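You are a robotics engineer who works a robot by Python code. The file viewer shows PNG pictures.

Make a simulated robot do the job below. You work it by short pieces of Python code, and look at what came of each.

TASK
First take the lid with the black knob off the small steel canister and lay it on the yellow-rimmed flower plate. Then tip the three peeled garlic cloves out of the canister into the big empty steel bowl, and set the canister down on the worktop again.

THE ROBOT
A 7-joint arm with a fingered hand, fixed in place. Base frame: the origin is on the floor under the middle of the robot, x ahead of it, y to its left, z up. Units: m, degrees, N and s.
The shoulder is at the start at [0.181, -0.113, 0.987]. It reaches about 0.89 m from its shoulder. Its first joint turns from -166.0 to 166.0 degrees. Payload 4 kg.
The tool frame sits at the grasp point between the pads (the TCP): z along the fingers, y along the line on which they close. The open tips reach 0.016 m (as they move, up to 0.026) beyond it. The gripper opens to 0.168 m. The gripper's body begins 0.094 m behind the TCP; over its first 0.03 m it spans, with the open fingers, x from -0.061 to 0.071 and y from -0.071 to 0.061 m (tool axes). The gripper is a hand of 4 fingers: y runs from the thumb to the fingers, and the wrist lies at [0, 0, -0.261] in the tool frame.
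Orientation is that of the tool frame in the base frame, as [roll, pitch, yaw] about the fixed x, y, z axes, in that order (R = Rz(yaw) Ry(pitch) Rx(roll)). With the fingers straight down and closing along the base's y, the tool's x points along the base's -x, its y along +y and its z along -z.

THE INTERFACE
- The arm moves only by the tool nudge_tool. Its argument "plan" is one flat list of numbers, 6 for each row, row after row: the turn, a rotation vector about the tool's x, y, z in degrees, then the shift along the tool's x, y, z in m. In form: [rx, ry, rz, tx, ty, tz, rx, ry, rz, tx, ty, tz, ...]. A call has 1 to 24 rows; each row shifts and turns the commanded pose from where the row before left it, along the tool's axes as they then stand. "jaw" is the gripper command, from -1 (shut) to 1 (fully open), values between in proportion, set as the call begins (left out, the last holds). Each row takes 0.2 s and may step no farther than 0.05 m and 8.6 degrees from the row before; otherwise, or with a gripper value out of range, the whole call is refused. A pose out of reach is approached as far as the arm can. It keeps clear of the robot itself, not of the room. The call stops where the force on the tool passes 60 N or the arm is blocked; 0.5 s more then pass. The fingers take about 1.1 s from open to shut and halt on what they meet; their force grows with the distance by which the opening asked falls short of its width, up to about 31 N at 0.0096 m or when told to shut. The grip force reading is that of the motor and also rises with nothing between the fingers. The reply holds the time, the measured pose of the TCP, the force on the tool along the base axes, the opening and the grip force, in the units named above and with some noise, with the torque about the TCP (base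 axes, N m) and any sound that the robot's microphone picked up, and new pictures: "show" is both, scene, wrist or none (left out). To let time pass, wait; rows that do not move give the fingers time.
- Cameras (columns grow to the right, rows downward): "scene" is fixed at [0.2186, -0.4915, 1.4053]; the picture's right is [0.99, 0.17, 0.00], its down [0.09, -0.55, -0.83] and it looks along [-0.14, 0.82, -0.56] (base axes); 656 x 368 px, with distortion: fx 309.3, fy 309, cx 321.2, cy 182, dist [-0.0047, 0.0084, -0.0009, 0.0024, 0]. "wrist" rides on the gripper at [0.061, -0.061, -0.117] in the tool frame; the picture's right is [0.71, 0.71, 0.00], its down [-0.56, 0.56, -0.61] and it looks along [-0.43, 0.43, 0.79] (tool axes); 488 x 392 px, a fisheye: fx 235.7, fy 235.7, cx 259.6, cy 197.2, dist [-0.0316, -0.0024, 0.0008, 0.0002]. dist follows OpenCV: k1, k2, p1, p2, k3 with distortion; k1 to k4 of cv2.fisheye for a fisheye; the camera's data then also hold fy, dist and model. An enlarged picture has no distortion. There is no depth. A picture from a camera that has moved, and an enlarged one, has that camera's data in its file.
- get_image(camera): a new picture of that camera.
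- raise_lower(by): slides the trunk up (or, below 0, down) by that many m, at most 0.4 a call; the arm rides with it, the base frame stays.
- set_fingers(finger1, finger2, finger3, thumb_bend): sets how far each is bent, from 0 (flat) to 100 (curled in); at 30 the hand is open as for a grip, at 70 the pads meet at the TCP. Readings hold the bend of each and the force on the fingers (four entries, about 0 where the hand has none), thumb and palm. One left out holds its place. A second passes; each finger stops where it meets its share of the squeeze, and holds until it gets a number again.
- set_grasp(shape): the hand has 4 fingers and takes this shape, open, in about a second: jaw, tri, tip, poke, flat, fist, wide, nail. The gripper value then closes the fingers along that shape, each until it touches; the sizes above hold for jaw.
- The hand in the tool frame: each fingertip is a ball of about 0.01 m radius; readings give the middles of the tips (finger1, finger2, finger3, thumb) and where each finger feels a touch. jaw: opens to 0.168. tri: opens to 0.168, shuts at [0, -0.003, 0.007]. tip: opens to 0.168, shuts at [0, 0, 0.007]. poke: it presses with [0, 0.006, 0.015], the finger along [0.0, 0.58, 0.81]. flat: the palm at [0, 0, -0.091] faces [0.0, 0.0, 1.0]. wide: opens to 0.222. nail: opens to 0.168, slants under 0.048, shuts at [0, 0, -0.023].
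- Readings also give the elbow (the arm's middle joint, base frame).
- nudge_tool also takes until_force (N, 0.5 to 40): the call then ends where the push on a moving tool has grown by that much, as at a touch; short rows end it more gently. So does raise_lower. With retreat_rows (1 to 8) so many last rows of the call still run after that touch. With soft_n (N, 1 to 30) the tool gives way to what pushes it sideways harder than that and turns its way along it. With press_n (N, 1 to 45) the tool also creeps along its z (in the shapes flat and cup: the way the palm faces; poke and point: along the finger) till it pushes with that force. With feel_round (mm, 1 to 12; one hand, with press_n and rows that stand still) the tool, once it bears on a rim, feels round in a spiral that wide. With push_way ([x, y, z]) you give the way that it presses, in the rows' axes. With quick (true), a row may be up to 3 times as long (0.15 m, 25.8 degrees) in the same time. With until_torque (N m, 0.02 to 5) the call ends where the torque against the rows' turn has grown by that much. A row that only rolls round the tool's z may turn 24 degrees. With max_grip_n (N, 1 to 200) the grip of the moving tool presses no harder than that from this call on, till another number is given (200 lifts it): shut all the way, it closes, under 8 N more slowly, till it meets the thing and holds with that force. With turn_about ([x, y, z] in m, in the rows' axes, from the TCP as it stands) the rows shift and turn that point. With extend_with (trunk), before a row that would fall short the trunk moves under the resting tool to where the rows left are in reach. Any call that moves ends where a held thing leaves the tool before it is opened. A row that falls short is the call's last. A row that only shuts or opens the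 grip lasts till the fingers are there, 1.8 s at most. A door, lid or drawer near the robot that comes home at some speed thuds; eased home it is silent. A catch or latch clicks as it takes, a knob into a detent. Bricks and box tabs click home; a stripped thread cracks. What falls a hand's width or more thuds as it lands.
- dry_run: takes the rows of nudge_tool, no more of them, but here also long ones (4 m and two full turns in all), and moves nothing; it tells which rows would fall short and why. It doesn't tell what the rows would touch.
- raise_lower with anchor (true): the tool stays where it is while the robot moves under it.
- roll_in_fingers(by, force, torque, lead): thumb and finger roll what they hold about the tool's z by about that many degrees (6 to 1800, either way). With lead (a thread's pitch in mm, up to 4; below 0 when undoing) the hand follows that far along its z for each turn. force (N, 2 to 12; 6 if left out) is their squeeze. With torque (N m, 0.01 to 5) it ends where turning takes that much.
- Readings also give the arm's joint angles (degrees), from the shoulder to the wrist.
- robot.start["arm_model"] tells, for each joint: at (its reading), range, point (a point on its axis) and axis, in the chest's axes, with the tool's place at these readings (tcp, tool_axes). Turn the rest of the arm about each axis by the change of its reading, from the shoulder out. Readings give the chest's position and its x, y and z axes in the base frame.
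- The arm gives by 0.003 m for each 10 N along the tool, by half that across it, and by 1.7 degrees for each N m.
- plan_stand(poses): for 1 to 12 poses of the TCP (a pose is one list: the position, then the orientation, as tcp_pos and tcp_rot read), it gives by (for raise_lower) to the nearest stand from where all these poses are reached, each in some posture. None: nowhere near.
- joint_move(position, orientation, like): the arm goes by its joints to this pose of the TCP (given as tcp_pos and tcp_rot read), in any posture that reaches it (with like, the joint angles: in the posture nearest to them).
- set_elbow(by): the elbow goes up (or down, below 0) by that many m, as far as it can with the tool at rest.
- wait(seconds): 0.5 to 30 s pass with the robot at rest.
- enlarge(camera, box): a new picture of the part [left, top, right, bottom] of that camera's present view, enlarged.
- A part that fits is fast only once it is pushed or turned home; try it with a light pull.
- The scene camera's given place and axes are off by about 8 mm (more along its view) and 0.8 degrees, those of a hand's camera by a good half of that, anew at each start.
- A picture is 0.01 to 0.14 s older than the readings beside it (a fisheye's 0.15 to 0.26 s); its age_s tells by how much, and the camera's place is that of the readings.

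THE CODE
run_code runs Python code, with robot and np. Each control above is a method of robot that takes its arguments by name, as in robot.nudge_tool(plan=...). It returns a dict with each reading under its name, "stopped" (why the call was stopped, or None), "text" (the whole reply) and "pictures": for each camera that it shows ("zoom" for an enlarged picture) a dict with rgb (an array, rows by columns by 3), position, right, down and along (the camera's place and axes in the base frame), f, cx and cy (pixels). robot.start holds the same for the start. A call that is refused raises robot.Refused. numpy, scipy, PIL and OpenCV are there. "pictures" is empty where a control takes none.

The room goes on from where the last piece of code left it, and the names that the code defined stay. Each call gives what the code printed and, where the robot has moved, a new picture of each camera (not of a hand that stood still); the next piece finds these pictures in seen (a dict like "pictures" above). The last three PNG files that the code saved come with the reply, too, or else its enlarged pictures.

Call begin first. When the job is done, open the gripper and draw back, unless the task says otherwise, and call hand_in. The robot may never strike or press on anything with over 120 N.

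Request:
begin()

```text
The code runs in /workdir/runs/start0.
clock: 0.0
tcp_pos: [0.4359, -0.0876, 1.2169]
tcp_rot: [-179.9, 0.0, 180.0]
contact_force: [-0.5, -0.3, -0.4]
moment: [-0.02, -0.01, 0.01]
grip_width: 0.1679
grip_force: 0.0
shape: jaw
bend: [30.0, 30.0, 30.0, 30.0]
finger forces: [0.0, 0.0, 0.0, 0.0, 0.0, 0.0]
fingertips: [[0.0937, -0.0006, 0.0073], [0.0005, 0.093, 0.0067], [-0.0933, -0.0002, 0.0067], [-0.0005, -0.0927, 0.0073]]
joint angles: [43.0, -48.6, -6.5, 73.4, -0.1, 113.1, -84.4]
elbow: [0.191, -0.1137, 1.3335]
trunk travel left (down, up): [-0.551, 0.039]
chest position: [-0.0007, -0.0011, 1.0682]
chest axes: [[1.0, 0.0004, 0.0], [-0.0004, 1.0, 0.0], [0.0, 0.0, 1.0]]
at 0 s; pictures: scene, wrist
```

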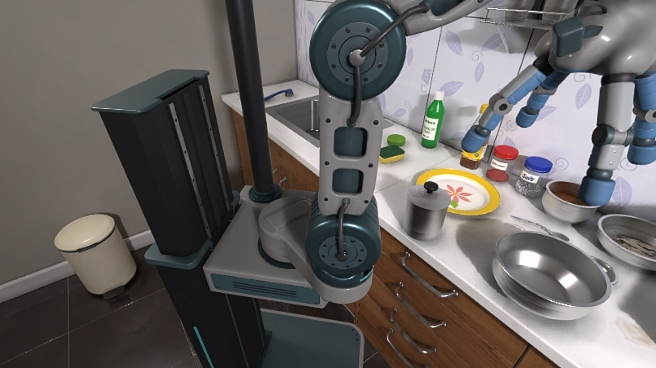

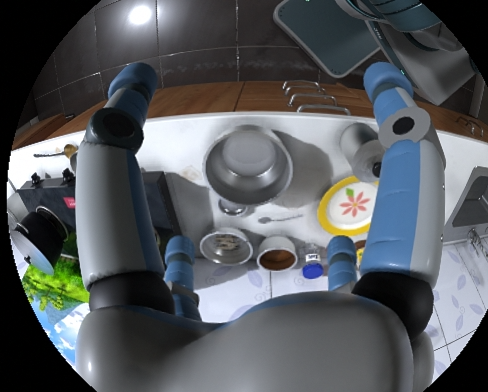

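```python
print(robot.start.keys())
for k,v in robot.start.items():
    if k not in('pictures','text'): print(k,v)
for c,p in robot.start['pictures'].items():
    print(c,{k:v for k,v in p.items() if k!='rgb'})
r=robot.enlarge(camera='scene',box=[380,140,520,260])
print({k:v for k,v in r['pictures']['zoom'].items() if k!='rgb'})
r2=robot.enlarge(camera='scene',box=[460,170,656,340])
r3=robot.enlarge(camera='wrist',box=[180,100,420,290])
```

```text
dict_keys(['stopped', 'text', 'clock', 'tcp_pos', 'tcp_rot', 'contact_force', 'moment', 'grip_width', 'grip_force', 'shape', 'bend', 'finger forces', 'fingertips', 'joint angles', 'elbow', 'trunk travel left (down, up)', 'chest position', 'chest axes', 'pictures', 'arm_model'])
stopped None
clock 0.0
tcp_pos [0.4359, -0.0876, 1.2169]
tcp_rot [-179.9, 0.0, 180.0]
contact_force [-0.5, -0.3, -0.4]
moment [-0.02, -0.01, 0.01]
grip_width 0.1679
grip_force 0.0
shape jaw
bend [30.0, 30.0, 30.0, 30.0]
finger forces [0.0, 0.0, 0.0, 0.0, 0.0, 0.0]
fingertips [[0.0937, -0.0006, 0.0073], [0.0005, 0.093, 0.0067], [-0.0933, -0.0002, 0.0067], [-0.0005, -0.0927, 0.0073]]
joint angles [43.0, -48.6, -6.5, 73.4, -0.1, 113.1, -84.4]
elbow [0.191, -0.1137, 1.3335]
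trunk travel left (down, up) [-0.551, 0.039]
chest position [-0.0007, -0.0011, 1.0682]
chest axes [[1.0, 0.0004, 0.0], [-0.0004, 1.0, 0.0], [0.0, 0.0, 1.0]]
arm_model {'at': [43.02, -48.55, -6.49, 73.35, -0.11, 113.12, -84.38], 'range': [[-164.0, 164.0], [-135.0, 135.0], [-84.0, 118.0], [2.0, 147.0], [-84.0, 84.0], [-115.0, 115.0], [-172.0, 172.0]], 'point': [[0.06, 0.0, -0.1597], [0.1814, -0.1132, -0.0797], [0.1814, -0.1132, 0.0001], [0.1874, -0.1127, 0.2647], [0.3669, -0.0953, 0.3809], [0.4355, -0.0885, 0.4103], [0.4355, -0.0885, 0.3403]], 'axis': [[0.0, 0.0, -1.0], [0.0, 0.0, -1.0], [-0.0965, 0.9953, 0.0], [-0.0965, 0.9953, 0.0], [0.3912, 0.0379, -0.9195], [-0.0982, 0.9952, -0.0007], [0.0003, -0.0007, -1.0]], 'slides': [False, False, False, False, False, False, False], 'tcp': [0.4356, -0.0887, 0.1496], 'tool_axes': [[-1.0, -0.0002, -0.0003], [-0.0002, 1.0, -0.0007], [0.0003, -0.0007, -1.0]]}
scene {'position': array([ 0.2186, -0.4915,  1.4053]), 'right': array([0.9859, 0.1674, 0.    ]), 'down': array([ 0.0937, -0.5519, -0.8286]), 'along': array([-0.1387,  0.8169, -0.5598]), 'f': 309.3, 'cx': 321.2, 'cy': 182.0, 'fy': 309.0, 'dist': array([-0.0047,  0.0084, -0.0009,  0.0024,  0.    ]), 'model': 'radial', 'age_s': 0.046}
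wrist {'position': array([ 0.3749, -0.1498,  1.3326]), 'right': array([-0.7077,  0.7065,  0.0014]), 'down': array([0.5583, 0.5581, 0.6138]), 'along': array([ 0.4329,  0.4352, -0.7895]), 'f': 235.7, 'cx': 259.6, 'cy': 197.2, 'fy': 235.7, 'dist': array([-0.0316, -0.0024,  0.0008,  0.0002]), 'model': 'fisheye', 'age_s': 0.175}
{'position': array([ 0.2186, -0.4915,  1.4053]), 'right': array([0.9859, 0.1674, 0.    ]), 'down': array([ 0.0937, -0.5519, -0.8286]), 'along': array([-0.1387,  0.8169, -0.5598]), 'f': 961.2, 'cx': -71.0, 'cy': 130.3, 'age_s': 0.046}
at 0 s; pictures: 002_zoom.png, 003_zoom.png, 004_zoom.png
```

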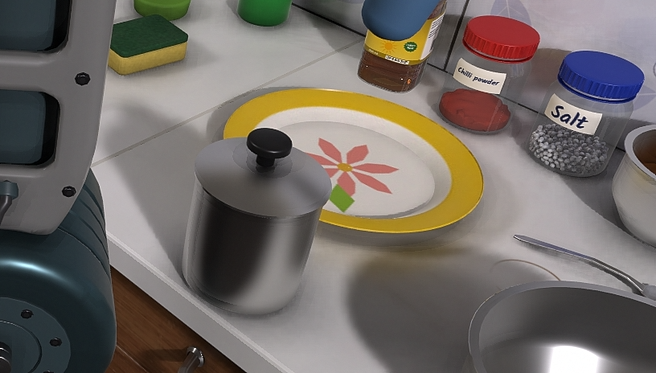

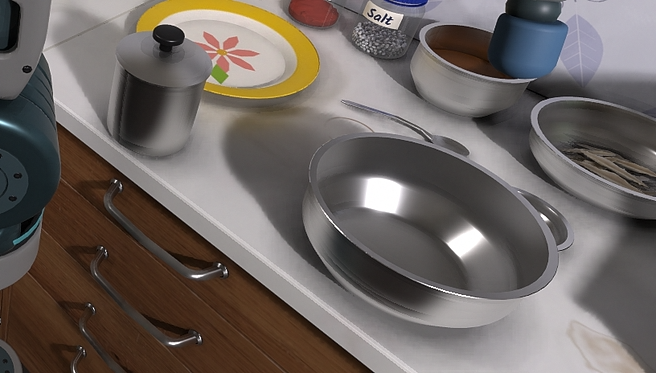

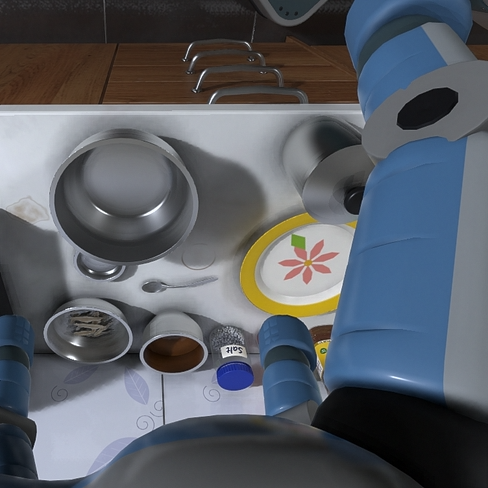

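```python
import cv2
from PIL import Image, ImageDraw
from scipy.spatial.transform import Rotation as Rot
np.set_printoptions(precision=4,suppress=True)
def ray(p,u,v):
    f=p['f'];fy=p.get('fy',f)
    m=p.get('model')
    if m=='fisheye':
        K=np.array([[f,0,p['cx']],[0,fy,p['cy']],[0,0,1.]])
        xd=np.array([(u-p['cx'])/f,(v-p['cy'])/fy]); td=np.linalg.norm(xd); k=p['dist']; th=td
        for _ in range(30):
            th=td/(1+k[0]*th**2+k[1]*th**4+k[2]*th**6+k[3]*th**8)
        d=np.array([*(xd/max(td,1e-9)*np.sin(th)),np.cos(th)])
    elif m=='radial':
        K=np.array([[f,0,p['cx']],[0,fy,p['cy']],[0,0,1.]])
        x=cv2.undistortPoints(np.array([[[u,v]]],float),K,np.array(p['dist']))[0,0]
        d=np.array([x[0],x[1],1])
    else:
        d=np.array([(u-p['cx'])/f,(v-p['cy'])/fy,1])
    d=d[0]*np.array(p['right'])+d[1]*np.array(p['down'])+d[2]*np.array(p['along'])
    return np.array(p['position']),d/np.linalg.norm(d)
def proj(p,X):
    X=np.atleast_2d(X)-np.array(p['position'])
    c=np.stack([X@np.array(p['right']),X@np.array(p['down']),X@np.array(p['along'])],1)
    f=p['f'];fy=p.get('fy',f);m=p.get('model')
    if m=='fisheye':
        r=np.hypot(c[:,0],c[:,1]);th=np.arctan2(r,c[:,2]);k=p['dist']
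        td=th*(1+k[0]*th**2+k[1]*th**4+k[2]*th**6+k[3]*th**8)
        x=c[:,:2]/np.maximum(r,1e-9)[:,None]*td[:,None]
    else:
        x=c[:,:2]/c[:,2:]
        if m=='radial':
            k1,k2,p1,p2,k3=p['dist'];r2=(x**2).sum(1);s=1+k1*r2+k2*r2**2+k3*r2**3
            x=np.stack([x[:,0]*s+2*p1*x[:,0]*x[:,1]+p2*(r2+2*x[:,0]**2),x[:,1]*s+p1*(r2+2*x[:,1]**2)+2*p2*x[:,0]*x[:,1]],1)
    return np.stack([x[:,0]*f+p['cx'],x[:,1]*fy+p['cy']],1)
def tri(*rays):
    A=np.zeros((3,3));b=np.zeros(3)
    for o,d in rays:
        M=np.eye(3)-np.outer(d,d);A+=M;b+=M@o
    X=np.linalg.solve(A,b)
    return X,[round(float(np.linalg.norm(np.cross(X-o,d))),4) for o,d in rays]
def onz(p,u,v,z):
    o,d=ray(p,u,v);return o+d*(z-o[2])/d[2]
zs1=r['pictures']['zoom'];zs2=r2['pictures']['zoom'];zw=r3['pictures']['zoom']
print('knob',tri(ray(zs1,269,141),ray(zw,357,200)))
print('flower',tri(ray(zs1,344,167),ray(zw,308,263)))
print('green',tri(ray(zs1,342,199),ray(zw,298,241)))
print('salt cap',tri(ray(zs1,603,69),ray(zw,235,376)))
print('spoon tip',tri(ray(zs1,515,237),ray(zw,217,278)))
```

```text
knob (array([0.3657, 0.1364, 0.9992]), [0.006, 0.006])
flower (array([0.4696, 0.2894, 0.8806]), [0.0107, 0.0107])
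green (array([0.4596, 0.2437, 0.8774]), [0.0117, 0.0117])
salt cap (array([0.647 , 0.2989, 0.9955]), [0.015, 0.015])
spoon tip (array([0.6035, 0.2355, 0.8579]), [0.0139, 0.0139])
at 0 s; pictures: none, as the robot has not moved
```

```python
S=dict(robot.start)
def upd(r):
    global S
    if 'tcp_pos' in r: S=r
    return r
def pose(r=None):
    r=r or S
    return np.array(r['tcp_pos'],float),Rot.from_euler('xyz',r['tcp_rot'],degrees=True).as_matrix()
def rows_to(p0,R0,p1,R1,step=0.03,ang=6.0,n=None):
    rv=Rot.from_matrix(R0.T@R1).as_rotvec()
    if n is None: n=max(1,int(np.ceil(max(np.linalg.norm(p1-p0)/step,np.degrees(np.linalg.norm(rv))/ang))))
    rows=[];R=R0.copy();dR=Rot.from_rotvec(rv/n).as_matrix()
    for i in range(n):
        rows.append(list(np.degrees(rv/n))+list(R.T@((p1-p0)/n)));R=R@dR
    return rows
def flat(rows): return [float(x) for r in rows for x in r]
def brief(r):
    print('t',r.get('clock'),'pos',r['tcp_pos'],'rot',r['tcp_rot'],'F',r['contact_force'],'M',r['moment'],'w',r['grip_width'],'gf',r['grip_force'],'stop',r['stopped'])
    print('   q',r['joint angles'],'elbow',r['elbow'],'ff',r['finger forces'],'chestz',r['chest position'][2])
def go(p1,R1=None,step=0.03,ang=6.0,quiet=False,**kw):
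    p0,R0=pose()
    if R1 is None: R1=R0
    rows=rows_to(p0,R0,np.array(p1,float),R1,step,ang)
    while rows:
        r=upd(robot.nudge_tool(plan=flat(rows[:24]),**kw));rows=rows[24:]
        if r['stopped']: break
    if not quiet: brief(r)
    return r
def dry(*poses):
    p0,R0=pose();rows=[]
    for p1,R1 in poses:
        p1=np.array(p1,float)
        rows+=rows_to(p0,R0,p1,R1,n=max(1,min(4,24//len(poses))));p0,R0=p1,R1
    r=robot.dry_run(plan=flat(rows));print(r['text']);return r
def Rdown(yaw): # yaw=0 is start orientation
    return Rot.from_euler('z',yaw,degrees=True).as_matrix()@np.diag([-1.,1,-1])
E=np.array([-1,1,0])/2**.5;N=np.array([1,1,0])/2**.5;Z=np.array([0,0,1.])
dry(([0.33,0.08,1.2],Rdown(0)))
dry(([0.366,0.136,1.15],Rdown(0)),([0.366,0.136,1.0],Rdown(0)))
print(robot.start['text'])
```

```text
every row is in reach
fingertips at the last pose, as now bent (base frame): [[0.237, 0.079, 1.193], [0.33, 0.172, 1.193], [0.423, 0.079, 1.193], [0.33, -0.014, 1.193]]
every row is in reach
fingertips at the last pose, as now bent (base frame): [[0.273, 0.135, 0.993], [0.366, 0.228, 0.993], [0.459, 0.135, 0.993], [0.366, 0.042, 0.993]]
clock: 0.0
tcp_pos: [0.4359, -0.0876, 1.2169]
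tcp_rot: [-179.9, 0.0, 180.0]
contact_force: [-0.5, -0.3, -0.4]
moment: [-0.02, -0.01, 0.01]
grip_width: 0.1679
grip_force: 0.0
shape: jaw
bend: [30.0, 30.0, 30.0, 30.0]
finger forces: [0.0, 0.0, 0.0, 0.0, 0.0, 0.0]
fingertips: [[0.0937, -0.0006, 0.0073], [0.0005, 0.093, 0.0067], [-0.0933, -0.0002, 0.0067], [-0.0005, -0.0927, 0.0073]]
joint angles: [43.0, -48.6, -6.5, 73.4, -0.1, 113.1, -84.4]
elbow: [0.191, -0.1137, 1.3335]
trunk travel left (down, up): [-0.551, 0.039]
chest position: [-0.0007, -0.0011, 1.0682]
chest axes: [[1.0, 0.0004, 0.0], [-0.0004, 1.0, 0.0], [0.0, 0.0, 1.0]]
at 0 s; pictures: scene, wrist
```

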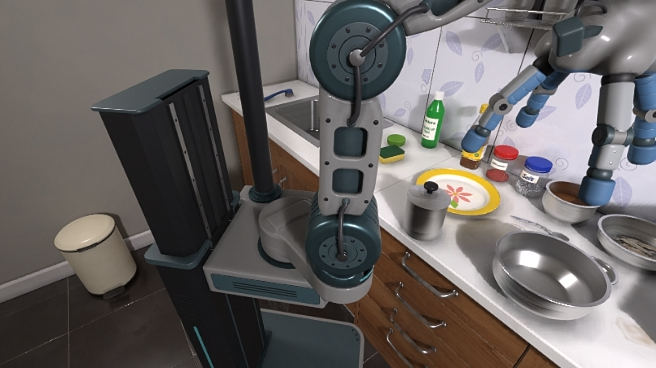

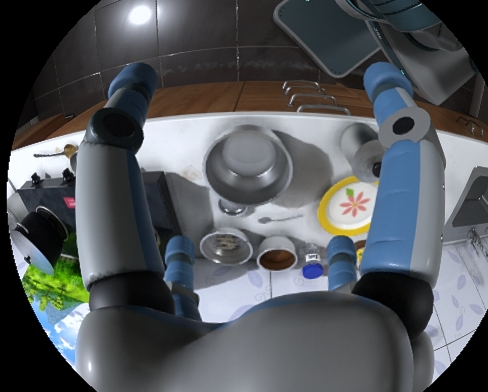

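```python
V={}
def snap(name,cam='wrist',box=None,save=True):
    r=robot.get_image(camera=cam) if box is None else robot.enlarge(camera=cam,box=box)
    p=r['pictures'][cam if box is None else 'zoom'];V[name]=p
    p['tcp']=pose()
    if save: Image.fromarray(p['rgb']).save(name+'.png')
    return p
snap('a0',box=[180,100,420,290],save=False)
go([0.40,0.03,1.2],Rdown(0))
snap('a1',box=[150,80,370,300])
go([0.35,0.12,1.2],Rdown(0))
snap('a2',box=[150,80,370,300])
```

```text
t 1.6 pos [0.3984, 0.0285, 1.1992] rot [-179.8, 0.1, 180.0] F [-0.1, 0.6, 0.7] M [0.02, -0.02, 0.04] w 0.1679 gf 0.1 stop None
   q [28.3, -57.3, -15.8, 85.9, -0.5, 109.9, -60.5] elbow [0.1718, -0.0952, 1.3321] ff [0.0, 0.1, 0.1, 0.0, 0.0, 0.0] chestz 1.0682
t 2.9 pos [0.3514, 0.1217, 1.2004] rot [180.0, 0.1, 179.9] F [0.1, 0.7, 0.6] M [0.0, -0.02, 0.04] w 0.1679 gf 0.0 stop None
   q [12.8, -63.4, -18.9, 88.2, -0.1, 110.6, -39.3] elbow [0.1876, -0.0767, 1.3299] ff [0.1, 0.0, 0.1, 0.0, 0.1, 0.0] chestz 1.0682
at 3 s; pictures: scene, wrist, a1.png, a2.png
```

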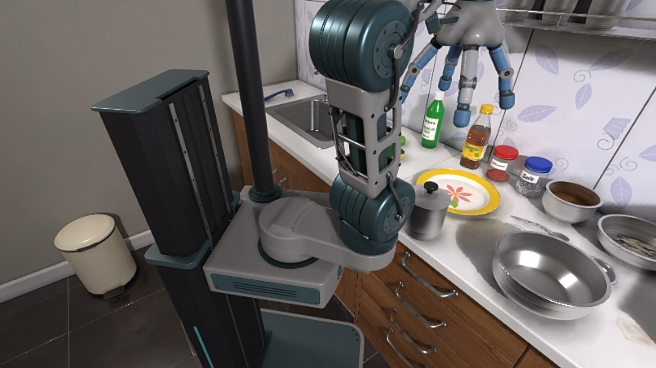

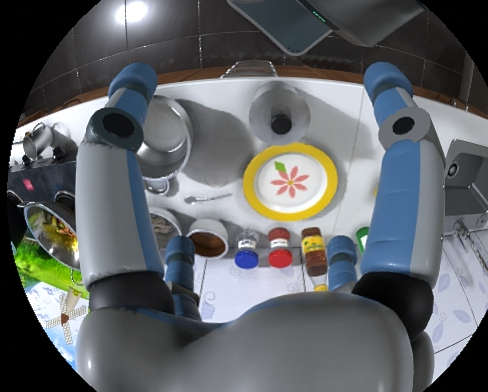

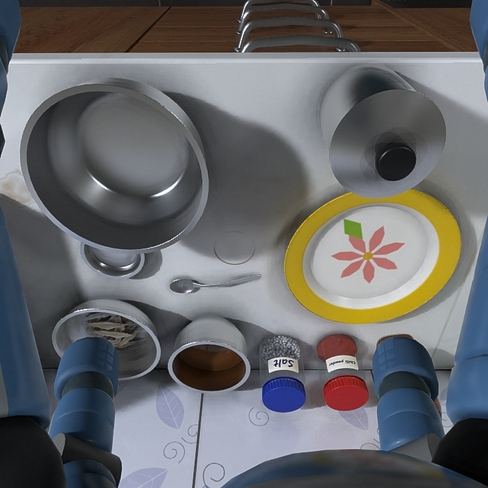

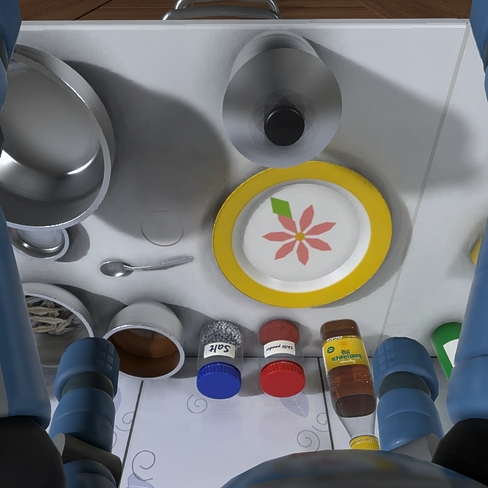

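```python
a0,a1,a2=V['a0'],V['a1'],V['a2']
for nm,pts in dict(knob=[(357,200),(397,163),(284,126)],flower=[(308,263),(368,256),(300,236.5)],green=[(298,241),(352.5,228.5),(281,207.5)],spoon=[(217,278),(261,276),(193,259)],salt=[(235,376),(284,397),(219,383)]).items():
    print(nm,tri(*[ray(p,*uv) for p,uv in zip((a0,a1,a2),pts)]), tri(ray(a1,*pts[1]),ray(a2,*pts[2])))
go([0.36,0.13,1.12],Rdown(-35))
snap('a3',box=[150,60,370,280])
```

```text
knob (array([0.3596, 0.1801, 0.9566]), [0.001, 0.0016, 0.0019]) (array([0.3589, 0.1777, 0.963 ]), [0.0014, 0.0014])
flower (array([0.4743, 0.3559, 0.8231]), [0.0014, 0.0013, 0.0021]) (array([0.4775, 0.3614, 0.8155]), [0.0014, 0.0014])
green (array([0.4621, 0.3031, 0.8212]), [0.002, 0.0015, 0.0025]) (array([0.4661, 0.3089, 0.8117]), [0.0015, 0.0015])
spoon (array([0.6135, 0.2793, 0.8149]), [0.0025, 0.0011, 0.0032]) (array([0.618 , 0.2826, 0.8098]), [0.0019, 0.0019])
salt (array([0.6982, 0.4162, 0.9176]), [0.0039, 0.0011, 0.0032]) (array([0.7043, 0.4218, 0.914 ]), [0.0012, 0.0012])
t 4.6 pos [0.3594, 0.1291, 1.1202] rot [179.9, -0.2, 144.8] F [0.1, 0.7, 0.8] M [-0.01, 0.01, 0.01] w 0.1679 gf 0.0 stop None
   q [13.3, -64.1, -22.3, 108.0, 1.9, 94.2, -5.9] elbow [0.1805, -0.0916, 1.3231] ff [0.1, 0.0, 0.1, 0.0, 0.1, 0.0] chestz 1.0686
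at 5 s; pictures: scene, wrist, a3.png
```

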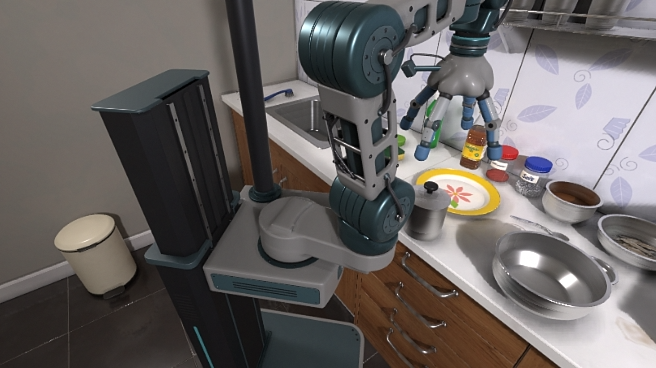

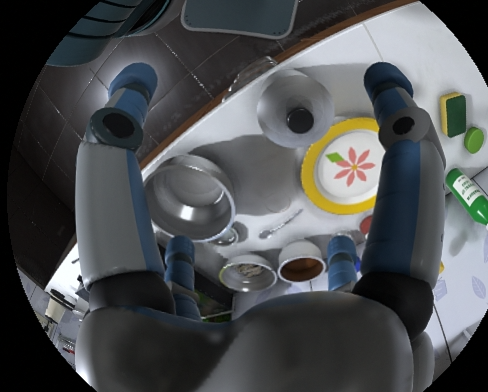

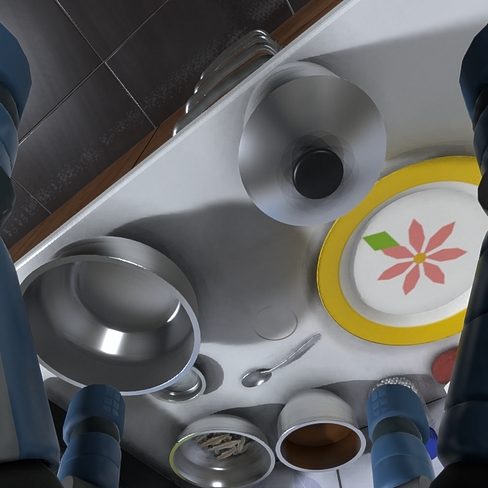

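```python
go([0.36,0.18,1.10],Rdown(-90),ang=8)
snap('a4',box=[150,60,370,280])
go([0.40,0.22,1.10],Rdown(40),ang=8)
snap('a5',box=[150,60,370,280])
go([0.38,0.22,1.10],Rdown(100),ang=8)
snap('a6',box=[150,60,370,280])
```

```text
t 6.4 pos [0.3591, 0.1785, 1.1008] rot [-179.8, 0.0, 90.0] F [0.5, -0.2, -0.4] M [-0.02, -0.02, 0.01] w 0.1679 gf 0.0 stop None
   q [-1.1, -57.7, -21.4, 111.2, 18.5, 90.4, 40.3] elbow [0.19, -0.0493, 1.323] ff [0.1, 0.0, 0.0, 0.1, 0.0, 0.0] chestz 1.0686
t 10.2 pos [0.4021, 0.2202, 1.1014] rot [179.6, 0.0, -139.5] F [1.0, -0.3, -0.3] M [-0.03, 0.03, 0.01] w 0.1679 gf 0.0 stop None
   q [4.9, -53.9, -6.0, 97.1, -15.9, 88.8, -65.5] elbow [0.2298, -0.0091, 1.3281] ff [0.1, 0.1, 0.1, 0.0, 0.0, 0.1] chestz 1.0679
t 12.3 pos [0.3782, 0.2214, 1.0974] rot [179.9, 0.2, -80.2] F [-0.1, 0.5, -1.0] M [0.0, -0.02, 0.01] w 0.1679 gf 0.1 stop None
   q [12.1, -69.7, -5.2, 96.9, -3.6, 88.2, -128.5] elbow [0.2281, -0.0243, 1.3329] ff [0.0, 0.1, 0.0, 0.0, 0.1, 0.0] chestz 1.0682
at 12 s; pictures: scene, wrist, a4.png, a5.png, a6.png
```

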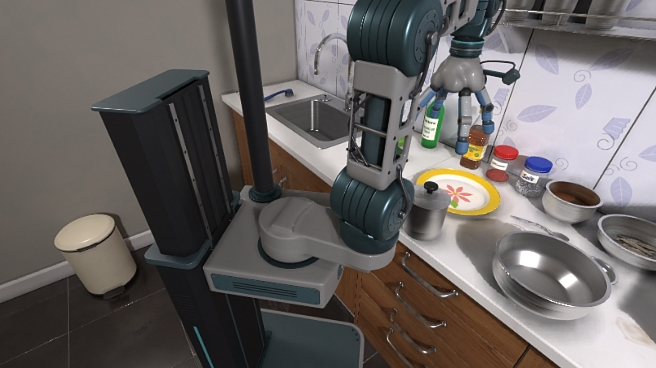

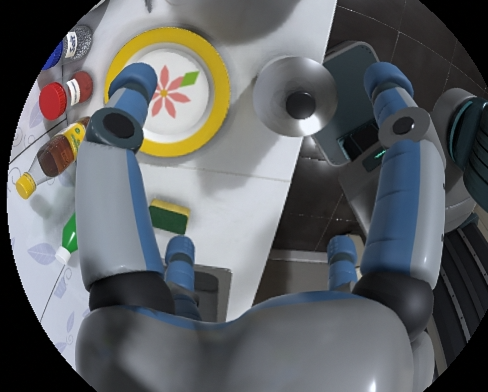

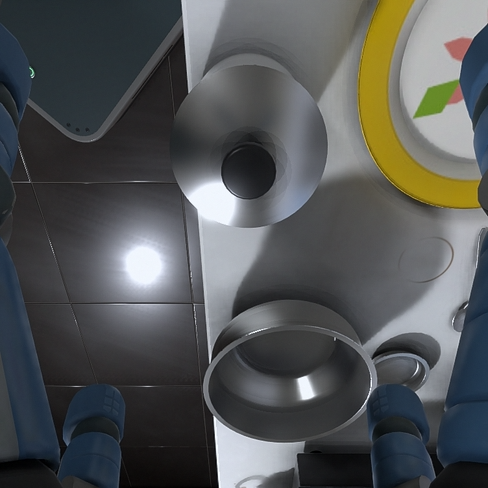

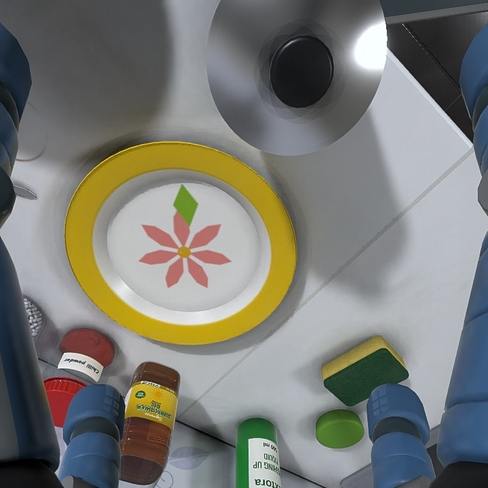

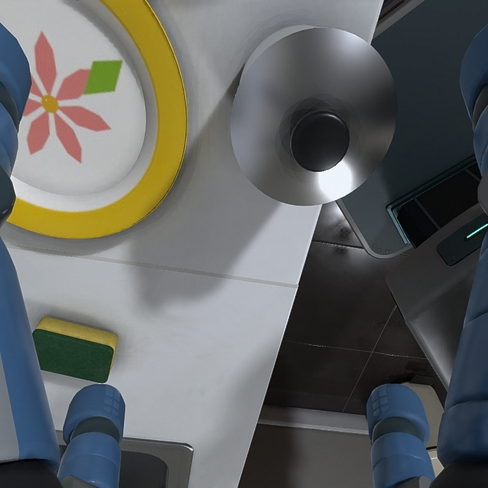

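```python
from scipy.optimize import least_squares
obs=dict(
knob=dict(a1=(397,163),a2=(284,126),a3=(318,174),a4=(248.5,172),a5=(301.5,72),a6=(320,143)),
flower=dict(a0=(308,263),a1=(368,256),a2=(300,236.5),a3=(420,258),a5=(184,252),a6=(50,103.5)),
green=dict(a0=(298,241),a1=(352.5,228.5),a2=(281,207.5),a3=(380,241),a4=(436,99.5),a5=(185.5,204.5),a6=(103,77)),
spoon=dict(a0=(217,278),a1=(261,276),a2=(193,259),a3=(320,335)),
salt=dict(a0=(235,376),a1=(284,397),a2=(219,383)),
ring=dict(a1=(234,247.5),a2=(162,227.5),a3=(276,323),a4=(426,259.5)))
def corr(p,c):
    q=dict(p);Rt=p['tcp'][1];D=Rt@Rot.from_rotvec(c[:3]).as_matrix()@Rt.T
    for k in('right','down','along'): q[k]=D@np.array(p[k])
    q['position']=np.array(p['position'])+Rt@c[3:6];return q
names=list(obs)
x0=np.concatenate([np.zeros(6)]+[tri(*[ray(V[v],*uv) for v,uv in obs[n].items()])[0] for n in names])
def res(x):
    o=[]
    for i,n in enumerate(names):
        for v,uv in obs[n].items(): o+=list(proj(corr(V[v],x[:6]),x[6+3*i:9+3*i])[0]-uv)
    return np.array(o+list(x[:3]/np.radians(0.5))+list(x[3:6]/0.004))
s=least_squares(res,x0);CW=s.x[:6]
print(np.degrees(CW[:3]),CW[3:],np.sqrt(np.mean(s.fun**2)),np.sqrt(np.mean(res(x0)**2)))
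for i,n in enumerate(names): print(n,s.x[6+3*i:9+3*i],x0[6+3*i:9+3*i])
def fitcirc(views,x0):
    def f(x):
        o=[]
        for v,pts in views.items():
            p=corr(V[v],CW) if 'tcp' in V[v] and V[v].get('cam','w')=='w' else V[v]
            for uv in pts: 
                X=onz(p,*uv,x[2]);o.append(np.hypot(*(X[:2]-x[:2]))-x[3])
        return np.array(o)
    s=least_squares(f,x0);return s.x,float(np.sqrt(np.mean(s.fun**2)))
print('lid',fitcirc(dict(a3=[(238.5,152),(386.5,148),(313,226),(313,76)],a4=[(171,146),(327.5,146),(250,227),(250,65)],a5=[(206,62),(292,156),(387,62)],a6=[(231,116),(397,116),(314,206),(314,27)],a2=[(222,108),(342,108),(282,168)],a1=[(329,145),(446,138),(385,197)]),[0.36,0.18,0.93,0.05]))
print('knobc',fitcirc(dict(a3=[(292.5,174),(343.5,174),(318,199),(318,149)],a4=[(221,172),(276,172),(248.5,200),(248.5,144)],a5=[(269.5,72),(333.5,72),(301.5,108),(301.5,36)],a6=[(290.5,143),(349.5,143),(320,173)]),[0.36,0.18,0.96,0.015]))
print('bowl',fitcirc(dict(a1=[(20,160),(209,180),(110,84),(130,254)],a4=[(203,385),(377,380),(290,325),(290,442)],a3=[(200,345),(100,255),(130,395)],a0=[(49,200),(198,200),(125,137),(122,265)]),[0.55,0.03,0.9,0.11]))
print('plate',fitcirc(dict(a2=[(212,235),(392,228),(300,308),(305,161)],a5=[(65,228),(297,255),(160,141),(195,345)],a1=[(284,265),(462,240),(365,323)],a6=[(187,120),(80,239)]),[0.47,0.35,0.83,0.1]))
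```

```text
[ 0.2489 -0.0882  0.7163] [-0.0037  0.0045 -0.0006] 1.545926326366209 3.4705122437227036
knob [0.3643 0.1771 0.9687] [0.3618 0.1775 0.9588]
flower [0.483  0.3566 0.8225] [0.477  0.3572 0.8202]
green [0.4695 0.3011 0.826 ] [0.4659 0.305  0.8177]
spoon [0.6213 0.2765 0.8175] [0.6135 0.2792 0.8166]
salt [0.7121 0.4184 0.9134] [0.6982 0.4162 0.9176]
ring [0.6102 0.2113 0.8188] [0.6106 0.2176 0.8097]
lid (array([0.3648, 0.1778, 0.9353, 0.0529]), 0.0012719586211208808)
knobc (array([0.3648, 0.1774, 0.9703, 0.0169]), 0.0011572181878118633)
bowl (array([0.5861, 0.019 , 0.906 , 0.0972]), 0.0005588426167142332)
plate (array([0.4814, 0.3562, 0.8407, 0.1207]), 0.002785198034013811)
at 12 s; pictures: none, as the robot has not moved
```

```python
go([0.365,0.177,1.12],Rdown(0),ang=8)
snap('s1',cam='scene',box=[390,170,480,250])
for uv,v in(((270,53),'a1'),((20,53),'a1'),((244,21),'a2'),((460,21),'a2')):
    X=onz(corr(V[v],CW),*uv,0.818);print('edge',X,X@N)
for b in (0,15,45,55,60):
    r=upd(robot.set_fingers(finger1=b,finger2=b,finger3=b,thumb_bend=b));print(b,r['bend'],r['fingertips'],r['grip_width'])
r=upd(robot.set_fingers(finger1=100,finger2=30,finger3=30,thumb_bend=30));print(r['bend'],r['fingertips'],r['grip_width'])
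snap('s2',cam='scene',box=[400,20,540,160])
for sh in('tri','tip'):
    r=upd(robot.set_grasp(shape=sh));print(sh,r['bend'],r['fingertips'],r['grip_width'])
    r=upd(robot.nudge_tool(plan=[0]*6,jaw=-0.5));print(sh,r['bend'],r['fingertips'],r['grip_width'])
snap('s3',cam='scene',box=[400,20,540,160])
```

```text
t 15.4 pos [0.3652, 0.1777, 1.1215] rot [180.0, 0.2, 179.6] F [-0.5, -0.1, -0.9] M [-0.03, -0.01, 0.0] w 0.1679 gf 0.0 stop None
   q [4.1, -57.0, -18.4, 104.3, -3.3, 93.9, -33.4] elbow [0.1957, -0.0482, 1.3257] ff [0.0, 0.1, 0.1, 0.0, 0.0, 0.1] chestz 1.0678
edge [0.3979 0.061  0.818 ] 0.3244847591487547
edge [ 0.585  -0.1304  0.818 ] 0.3214348995869911
edge [0.3496 0.1173 0.818 ] 0.33014068056260315
edge [0.1952 0.2758 0.818 ] 0.33309153717842627
0 [0.0, 0.0, 0.0, 0.0] [[0.1282, -0.0004, -0.0159], [0.0007, 0.1283, -0.0158], [-0.1277, 0.0009, -0.0161], [-0.0003, -0.1276, -0.015]] 0.1649
15 [15.0, 15.0, 15.0, 14.0] [[0.1131, 0.0008, -0.0035], [0.0003, 0.1127, -0.0039], [-0.1127, 0.0001, -0.0041], [-0.0001, -0.1132, -0.0046]] 0.1445
45 [35.0, 37.0, 36.0, 45.0] [[0.0819, -0.0002, 0.0084], [0.0001, 0.078, 0.0095], [-0.0809, 0.0004, 0.0094], [-0.0003, -0.0617, 0.0063]] 0.0884
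55 [55.0, 55.0, 55.0, 54.0] [[0.042, 0.0001, 0.0076], [0.0, 0.0409, 0.0069], [-0.041, 0.0002, 0.0071], [0.0005, -0.0426, 0.0061]] 0.0439
60 [60.0, 60.0, 60.0, 60.0] [[0.0308, 0.0001, 0.0059], [0.0007, 0.0307, 0.0074], [-0.0309, 0.0003, 0.0072], [0.0006, -0.0319, 0.0064]] 0.0282
[86.0, 37.0, 37.0, 30.0] [[-0.0143, 0.0003, -0.0219], [0.0, 0.0788, 0.0085], [-0.0785, 0.0003, 0.0089], [0.0004, -0.093, 0.0075]] 0.0833
tri [32.0, 30.0, 30.0, 30.0] [[0.0898, 0.0, 0.0083], [0.0, 0.0933, 0.0078], [-0.0932, -0.0004, 0.007], [-0.0003, -0.0934, 0.007]] 0.1674
tri [61.0, 61.0, 61.0, 60.0] [[0.0287, -0.0003, 0.0063], [0.0003, 0.0276, 0.006], [-0.0274, 0.0001, 0.0067], [0.0, -0.0301, 0.0056]] 0.0417
tip [13.0, 31.0, 13.0, 30.0] [[0.1156, -0.0005, -0.0057], [-0.0001, 0.0913, 0.0065], [-0.1144, -0.0001, -0.0063], [0.0006, -0.0924, 0.0065]] 0.1674
tip [5.0, 60.0, 5.0, 60.0] [[0.1245, 0.0002, -0.012], [0.0001, 0.0298, 0.0064], [-0.1233, -0.0007, -0.0121], [-0.0004, -0.0304, 0.0059]] 0.043
at 29 s; pictures: scene, wrist, s1.png, s2.png, s3.png
```

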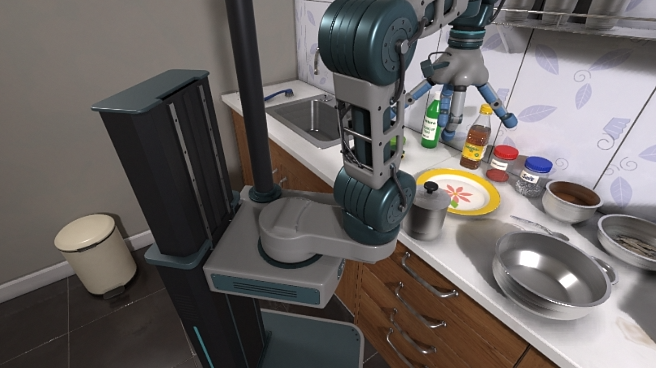

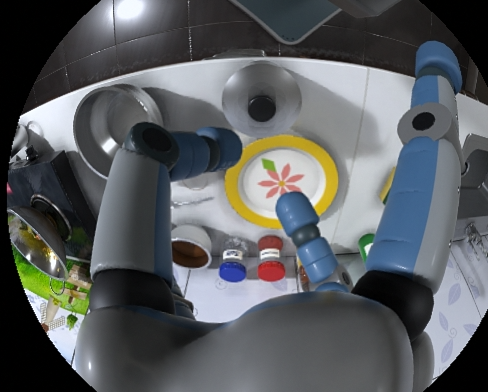

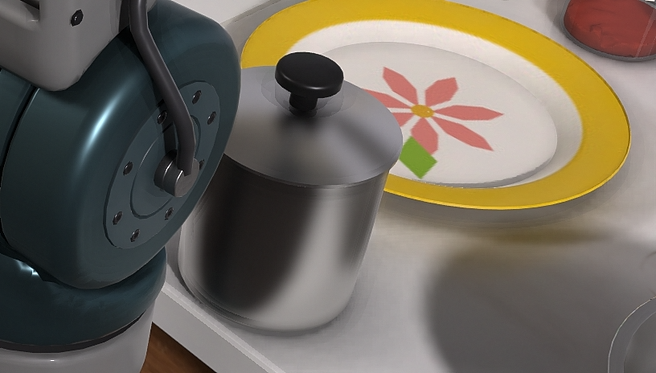

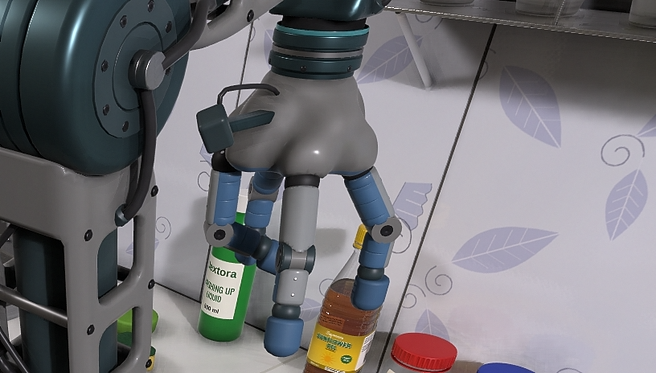

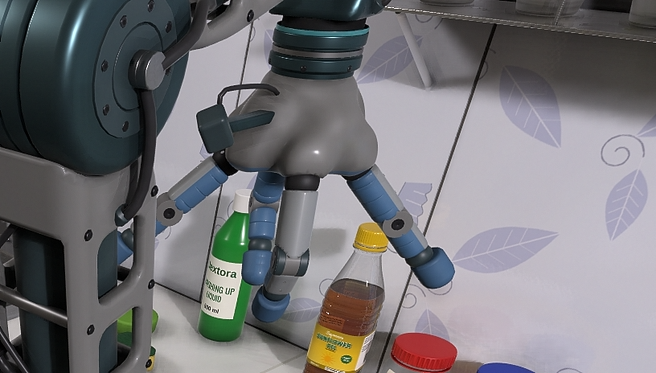

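```python
upd(robot.set_grasp(shape='jaw'))
r=upd(robot.nudge_tool(plan=[0]*6,jaw=-0.1));print(r['fingertips'],r['grip_width'])
go([0.3648,0.1774,1.01],Rdown(0))
p=snap('b0',box=[160,60,360,260])
pc=corr(p,CW)
im=Image.fromarray(p['rgb']);d=ImageDraw.Draw(im)
def circ(c,rad,z,n=60): 
    t=np.linspace(0,2*np.pi,n);return np.stack([c[0]+rad*np.cos(t),c[1]+rad*np.sin(t),z+0*t],1)
def drawp(d,pc,X,col='red'):
    for u,v in proj(pc,X): d.ellipse([u-1,v-1,u+1,v+1],fill=col)
drawp(d,pc,circ([0.3648,0.1774],0.0169,0.970));drawp(d,pc,circ([0.3648,0.1778],0.0529,0.9353))
p0,R0=pose();drawp(d,pc,p0+np.array(S['fingertips'])@R0.T,'lime')
im.save('b0.png')
snap('s4',cam='scene',box=[385,140,485,250])
```

```text
[[0.0467, -0.0001, 0.0061], [0.0004, 0.0475, 0.0065], [-0.0466, 0.0007, 0.0065], [-0.0003, -0.0474, 0.0062]] 0.0753
t 34.7 pos [0.3655, 0.175, 1.0105] rot [-179.8, 0.2, -179.8] F [0.5, -0.8, -0.1] M [0.01, 0.0, 0.02] w 0.0754 gf 0.2 stop None
   q [20.0, -77.6, -9.0, 118.0, 0.8, 71.3, -33.4] elbow [0.212, -0.0628, 1.3298] ff [0.1, 0.0, 0.0, 0.0, 0.1, 0.0] chestz 1.0666
at 35 s; pictures: scene, wrist, b0.png, s4.png
```

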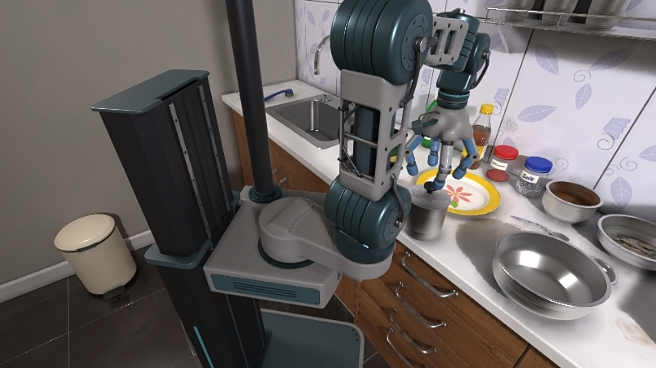

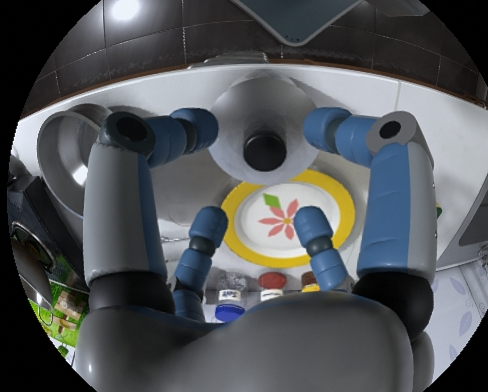

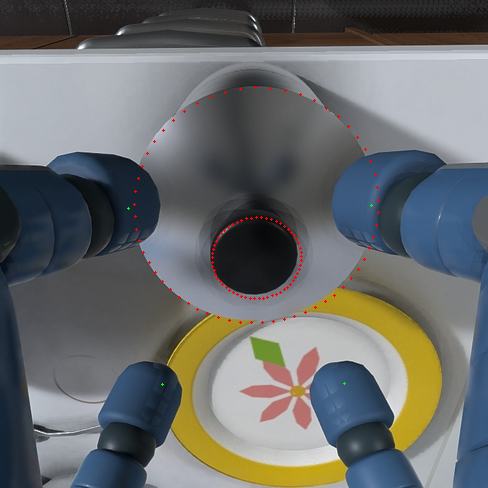

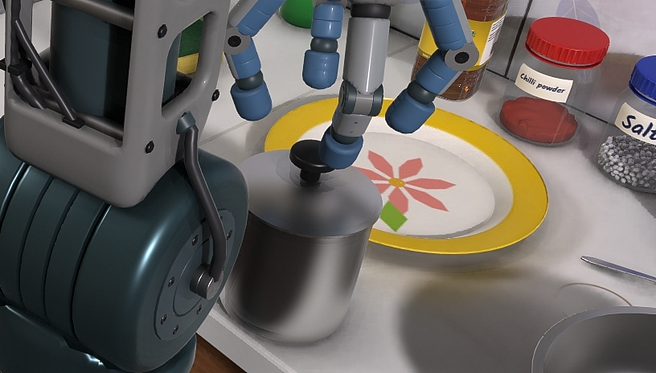

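```python
go([0.3648,0.1770,0.968],Rdown(0),step=0.008,until_force=4)
p=snap('b1',box=[160,70,360,270])
snap('s4',cam='scene',box=[390,160,470,240])
```

```text
t 36.8 pos [0.3631, 0.1783, 0.9671] rot [180.0, -0.1, 179.8] F [-0.9, -0.1, -0.6] M [-0.02, 0.0, 0.0] w 0.0754 gf 0.0 stop None
   q [20.3, -78.0, -6.0, 124.0, -0.2, 62.0, -31.8] elbow [0.2208, -0.0502, 1.3283] ff [0.1, 0.0, 0.0, 0.0, 0.0, 0.0] chestz 1.0666
at 37 s; pictures: scene, wrist, b1.png, s4.png
```

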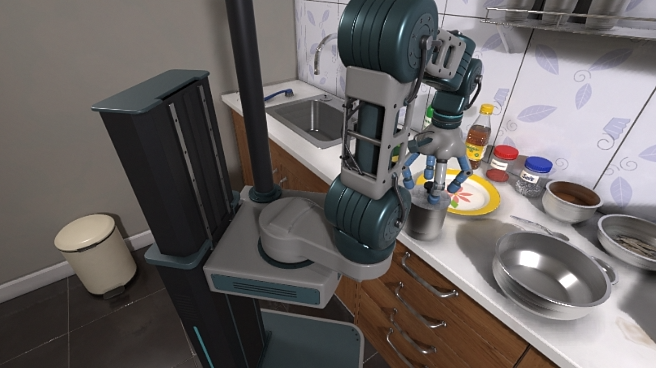

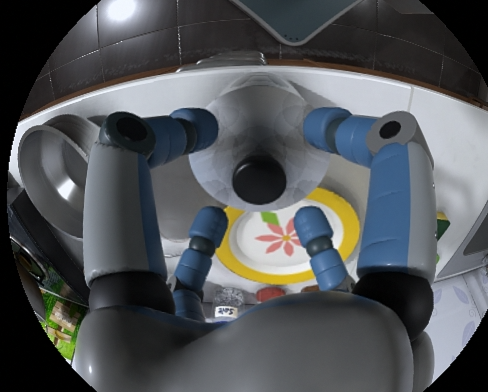

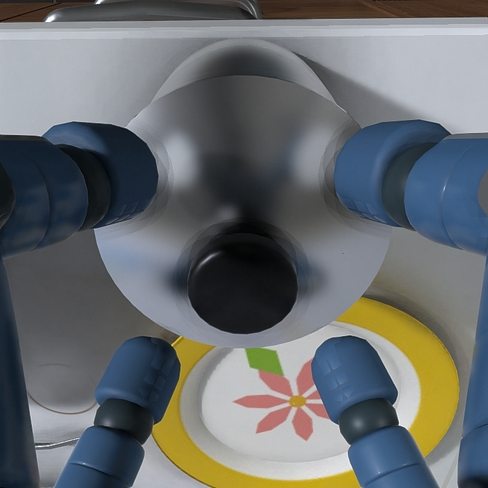

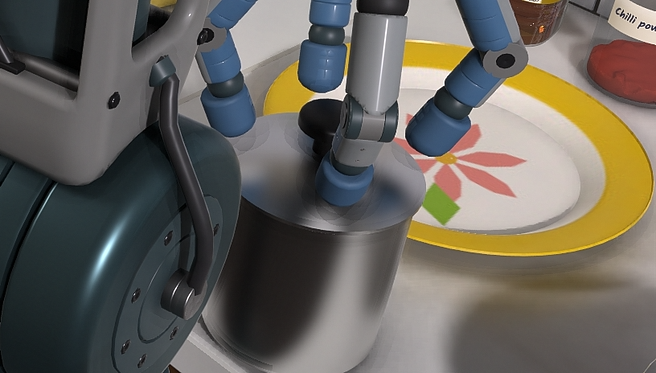

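```python
pc=corr(V['b1'],CW)
X=onz(pc,243,283.5,0.970);print(X,onz(pc,188.5,283.5,0.97)-onz(pc,297.5,283.5,0.97))
go([0.3643,0.1772,0.9675],Rdown(0),step=0.008)
r=upd(robot.nudge_tool(plan=[0]*18,jaw=-1,max_grip_n=12));brief(r);print(r['text'])
p=snap('b2',box=[160,70,360,270])
snap('s4',cam='scene',box=[390,160,470,240])
```

```text
[0.3627 0.1758 0.97  ] [ 0.0225 -0.0231  0.    ]
t 37.3 pos [0.3644, 0.179, 0.968] rot [180.0, 0.0, 179.8] F [0.2, -0.2, -1.0] M [-0.02, 0.02, -0.01] w 0.0754 gf 0.1 stop None
   q [20.4, -77.9, -6.1, 123.8, -0.2, 62.2, -32.1] elbow [0.2209, -0.0509, 1.3303] ff [0.0, 0.0, 0.0, 0.1, 0.0, 0.0] chestz 1.0666
t 39.6 pos [0.3643, 0.179, 0.9677] rot [180.0, 0.0, 179.8] F [0.7, -0.4, 1.1] M [0.03, -0.02, 0.0] w 0.0289 gf 11.9 stop None
   q [20.4, -77.9, -6.1, 123.9, -0.2, 62.1, -32.1] elbow [0.2209, -0.0509, 1.3303] ff [11.4, 11.5, 10.1, 0.0, 12.3, 0.0] chestz 1.0666
clock: 39.6
tcp_pos: [0.3643, 0.179, 0.9677]
tcp_rot: [180.0, 0.0, 179.8]
contact_force: [0.7, -0.4, 1.1]
mean force: [0.02, 0.09, 0.24]
moment: [0.03, -0.02, 0.0]
grip_width: 0.0289
grip_force: 11.9
shape: jaw
bend: [63.0, 63.0, 64.0, 63.0]
finger forces: [11.4, 11.5, 10.1, 0.0, 12.3, 0.0]
fingertips: [[0.0245, 0.0001, 0.0066], [-0.0002, 0.0253, 0.0055], [-0.023, -0.0001, 0.0058], [0.0001, -0.0215, 0.0058]]
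touch: [[0.0186, 0.0015, 0.0085], [-0.0007, 0.0179, 0.0075], [-0.0166, 0.0, 0.0077], [0.0007, -0.0165, 0.009]]
joint angles: [20.4, -77.9, -6.1, 123.9, -0.2, 62.1, -32.1]
elbow: [0.2209, -0.0509, 1.3303]
joints allow a turn about the tool's z of: [210.0, -140.0]
trunk travel left (down, up): [-0.551, 0.039]
chest position: [-0.0005, 0.001, 1.0666]
chest axes: [[1.0, 0.0, 0.0], [0.0, 1.0, 0.0], [0.0, 0.0, 1.0]]
at 40 s; pictures: scene, wrist, b2.png, s4.png
```

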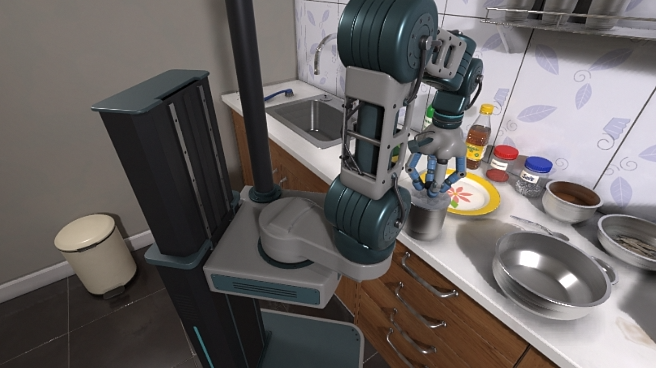

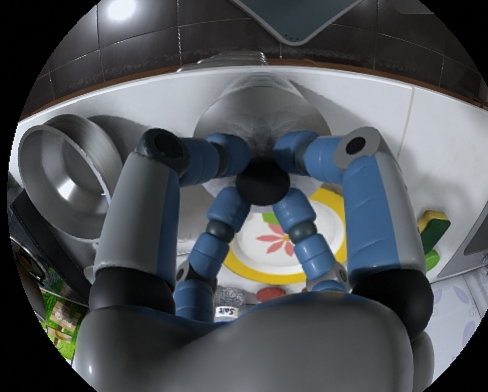

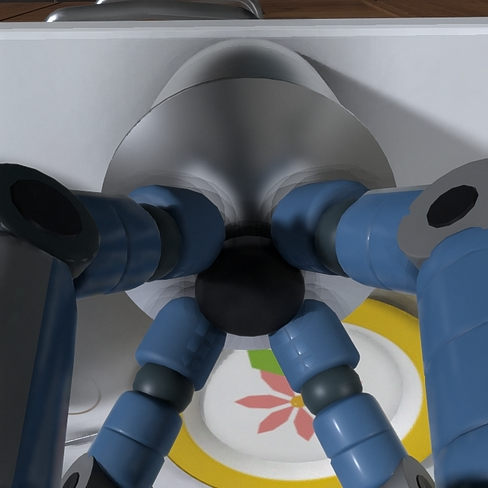

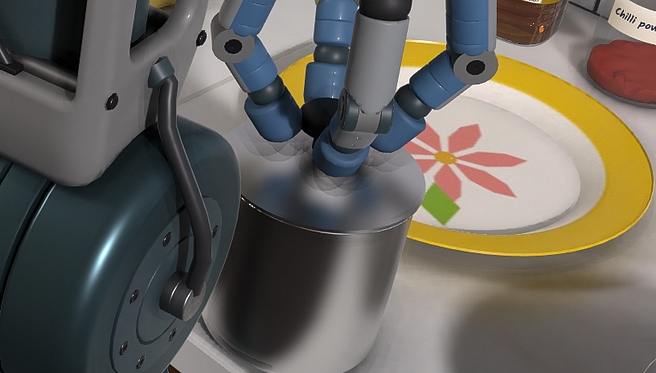

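```python
def meanF(t=1.0):
    r=upd(robot.wait(seconds=t));return r
p0,R0=pose()
go(p0+[0,0,0.02],R0,step=0.004)
r=meanF();print(r['text'])
snap('s4',cam='scene',box=[385,155,475,250])
```

```text
t 41.2 pos [0.3652, 0.1773, 0.988] rot [179.9, 0.1, -179.7] F [0.0, 0.1, 0.2] M [-0.01, 0.01, 0.0] w 0.0289 gf 12.0 stop None
   q [20.0, -77.5, -7.7, 121.4, -0.2, 66.2, -32.6] elbow [0.214, -0.0584, 1.3319] ff [11.0, 11.0, 9.7, 0.0, 11.9, 0.1] chestz 1.0666
clock: 42.2
tcp_pos: [0.3651, 0.1772, 0.9879]
tcp_rot: [179.9, 0.1, -179.7]
contact_force: [0.2, -0.7, -0.8]
mean force: [0.18, -0.05, -0.48]
moment: [0.03, 0.02, 0.02]
grip_width: 0.0289
grip_force: 11.7
shape: jaw
bend: [63.0, 63.0, 64.0, 63.0]
finger forces: [11.1, 11.1, 9.8, 0.1, 11.8, 0.0]
fingertips: [[0.0236, 0.0004, 0.0066], [-0.0002, 0.0253, 0.0055], [-0.023, -0.0001, 0.0058], [0.0001, -0.0215, 0.0058]]
touch: [[0.0172, 0.001, 0.0089], [0.0, 0.0179, 0.0083], [-0.0154, -0.0002, 0.0079], [0.0008, -0.0162, 0.009]]
joint angles: [20.0, -77.5, -7.7, 121.4, -0.2, 66.2, -32.6]
elbow: [0.2158, -0.0573, 1.3307]
trunk travel left (down, up): [-0.551, 0.039]
chest position: [-0.0005, 0.0011, 1.0666]
chest axes: [[1.0, 0.0, 0.0], [0.0, 1.0, -0.0001], [0.0, 0.0001, 1.0]]
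at 42 s; pictures: scene, wrist, s4.png
```

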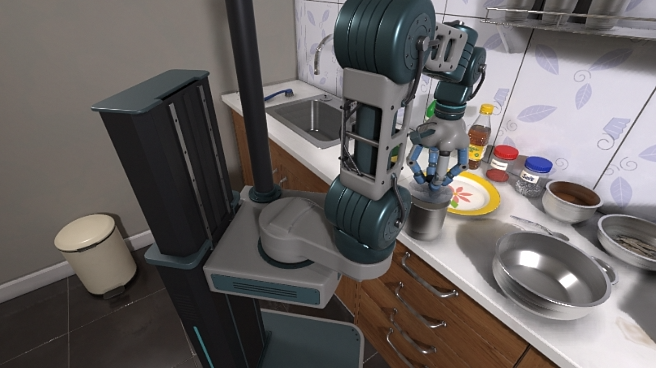

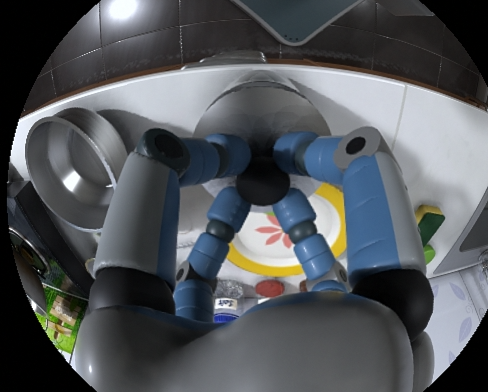

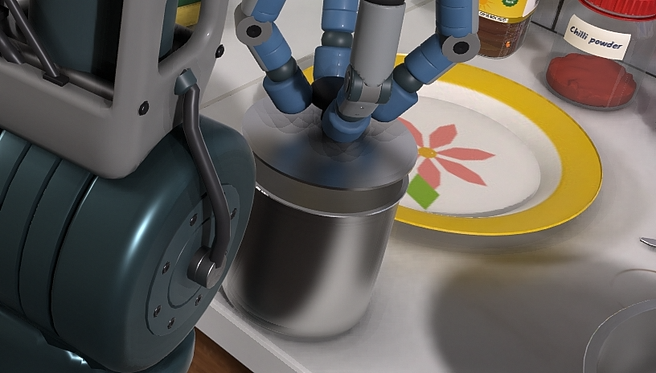

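```python
go([0.365,0.177,1.02],Rdown(0),step=0.012)
go([0.482,0.356,1.02],Rdown(0),step=0.02)
go([0.482,0.356,0.895],Rdown(0),step=0.02)
snap('s4',cam='scene',box=[395,130,515,240])
p=snap('b3',box=[150,30,370,250])
```

```text
t 43.1 pos [0.3642, 0.1778, 1.021] rot [179.8, 0.0, 179.7] F [0.2, 0.6, -0.7] M [0.01, 0.01, 0.0] w 0.0289 gf 12.1 stop None
   q [19.1, -76.5, -10.0, 116.9, -0.3, 72.9, -32.0] elbow [0.2087, -0.0649, 1.3289] ff [10.9, 10.9, 9.8, 0.1, 11.5, 0.0] chestz 1.0666
t 45.8 pos [0.4825, 0.354, 1.0169] rot [-179.5, -0.1, -179.9] F [-1.2, -0.4, -1.1] M [0.02, 0.0, -0.04] w 0.0289 gf 11.8 stop None
   q [-3.2, -50.4, 24.9, 74.5, 1.1, 81.1, -37.5] elbow [0.3109, 0.1265, 1.2894] ff [10.6, 11.0, 9.7, 0.1, 11.2, 0.0] chestz 1.0666
t 47.8 pos [0.4806, 0.3584, 0.8952] rot [180.0, -0.2, 179.9] F [-0.4, -1.4, -0.8] M [0.02, -0.01, 0.04] w 0.0288 gf 11.9 stop None
   q [0.2, -54.6, 33.1, 86.5, -0.2, 60.5, -35.4] elbow [0.327, 0.1426, 1.2654] ff [10.5, 11.2, 9.6, 0.0, 10.3, 0.0] chestz 1.0666
at 48 s; pictures: scene, wrist, s4.png, b3.png
```

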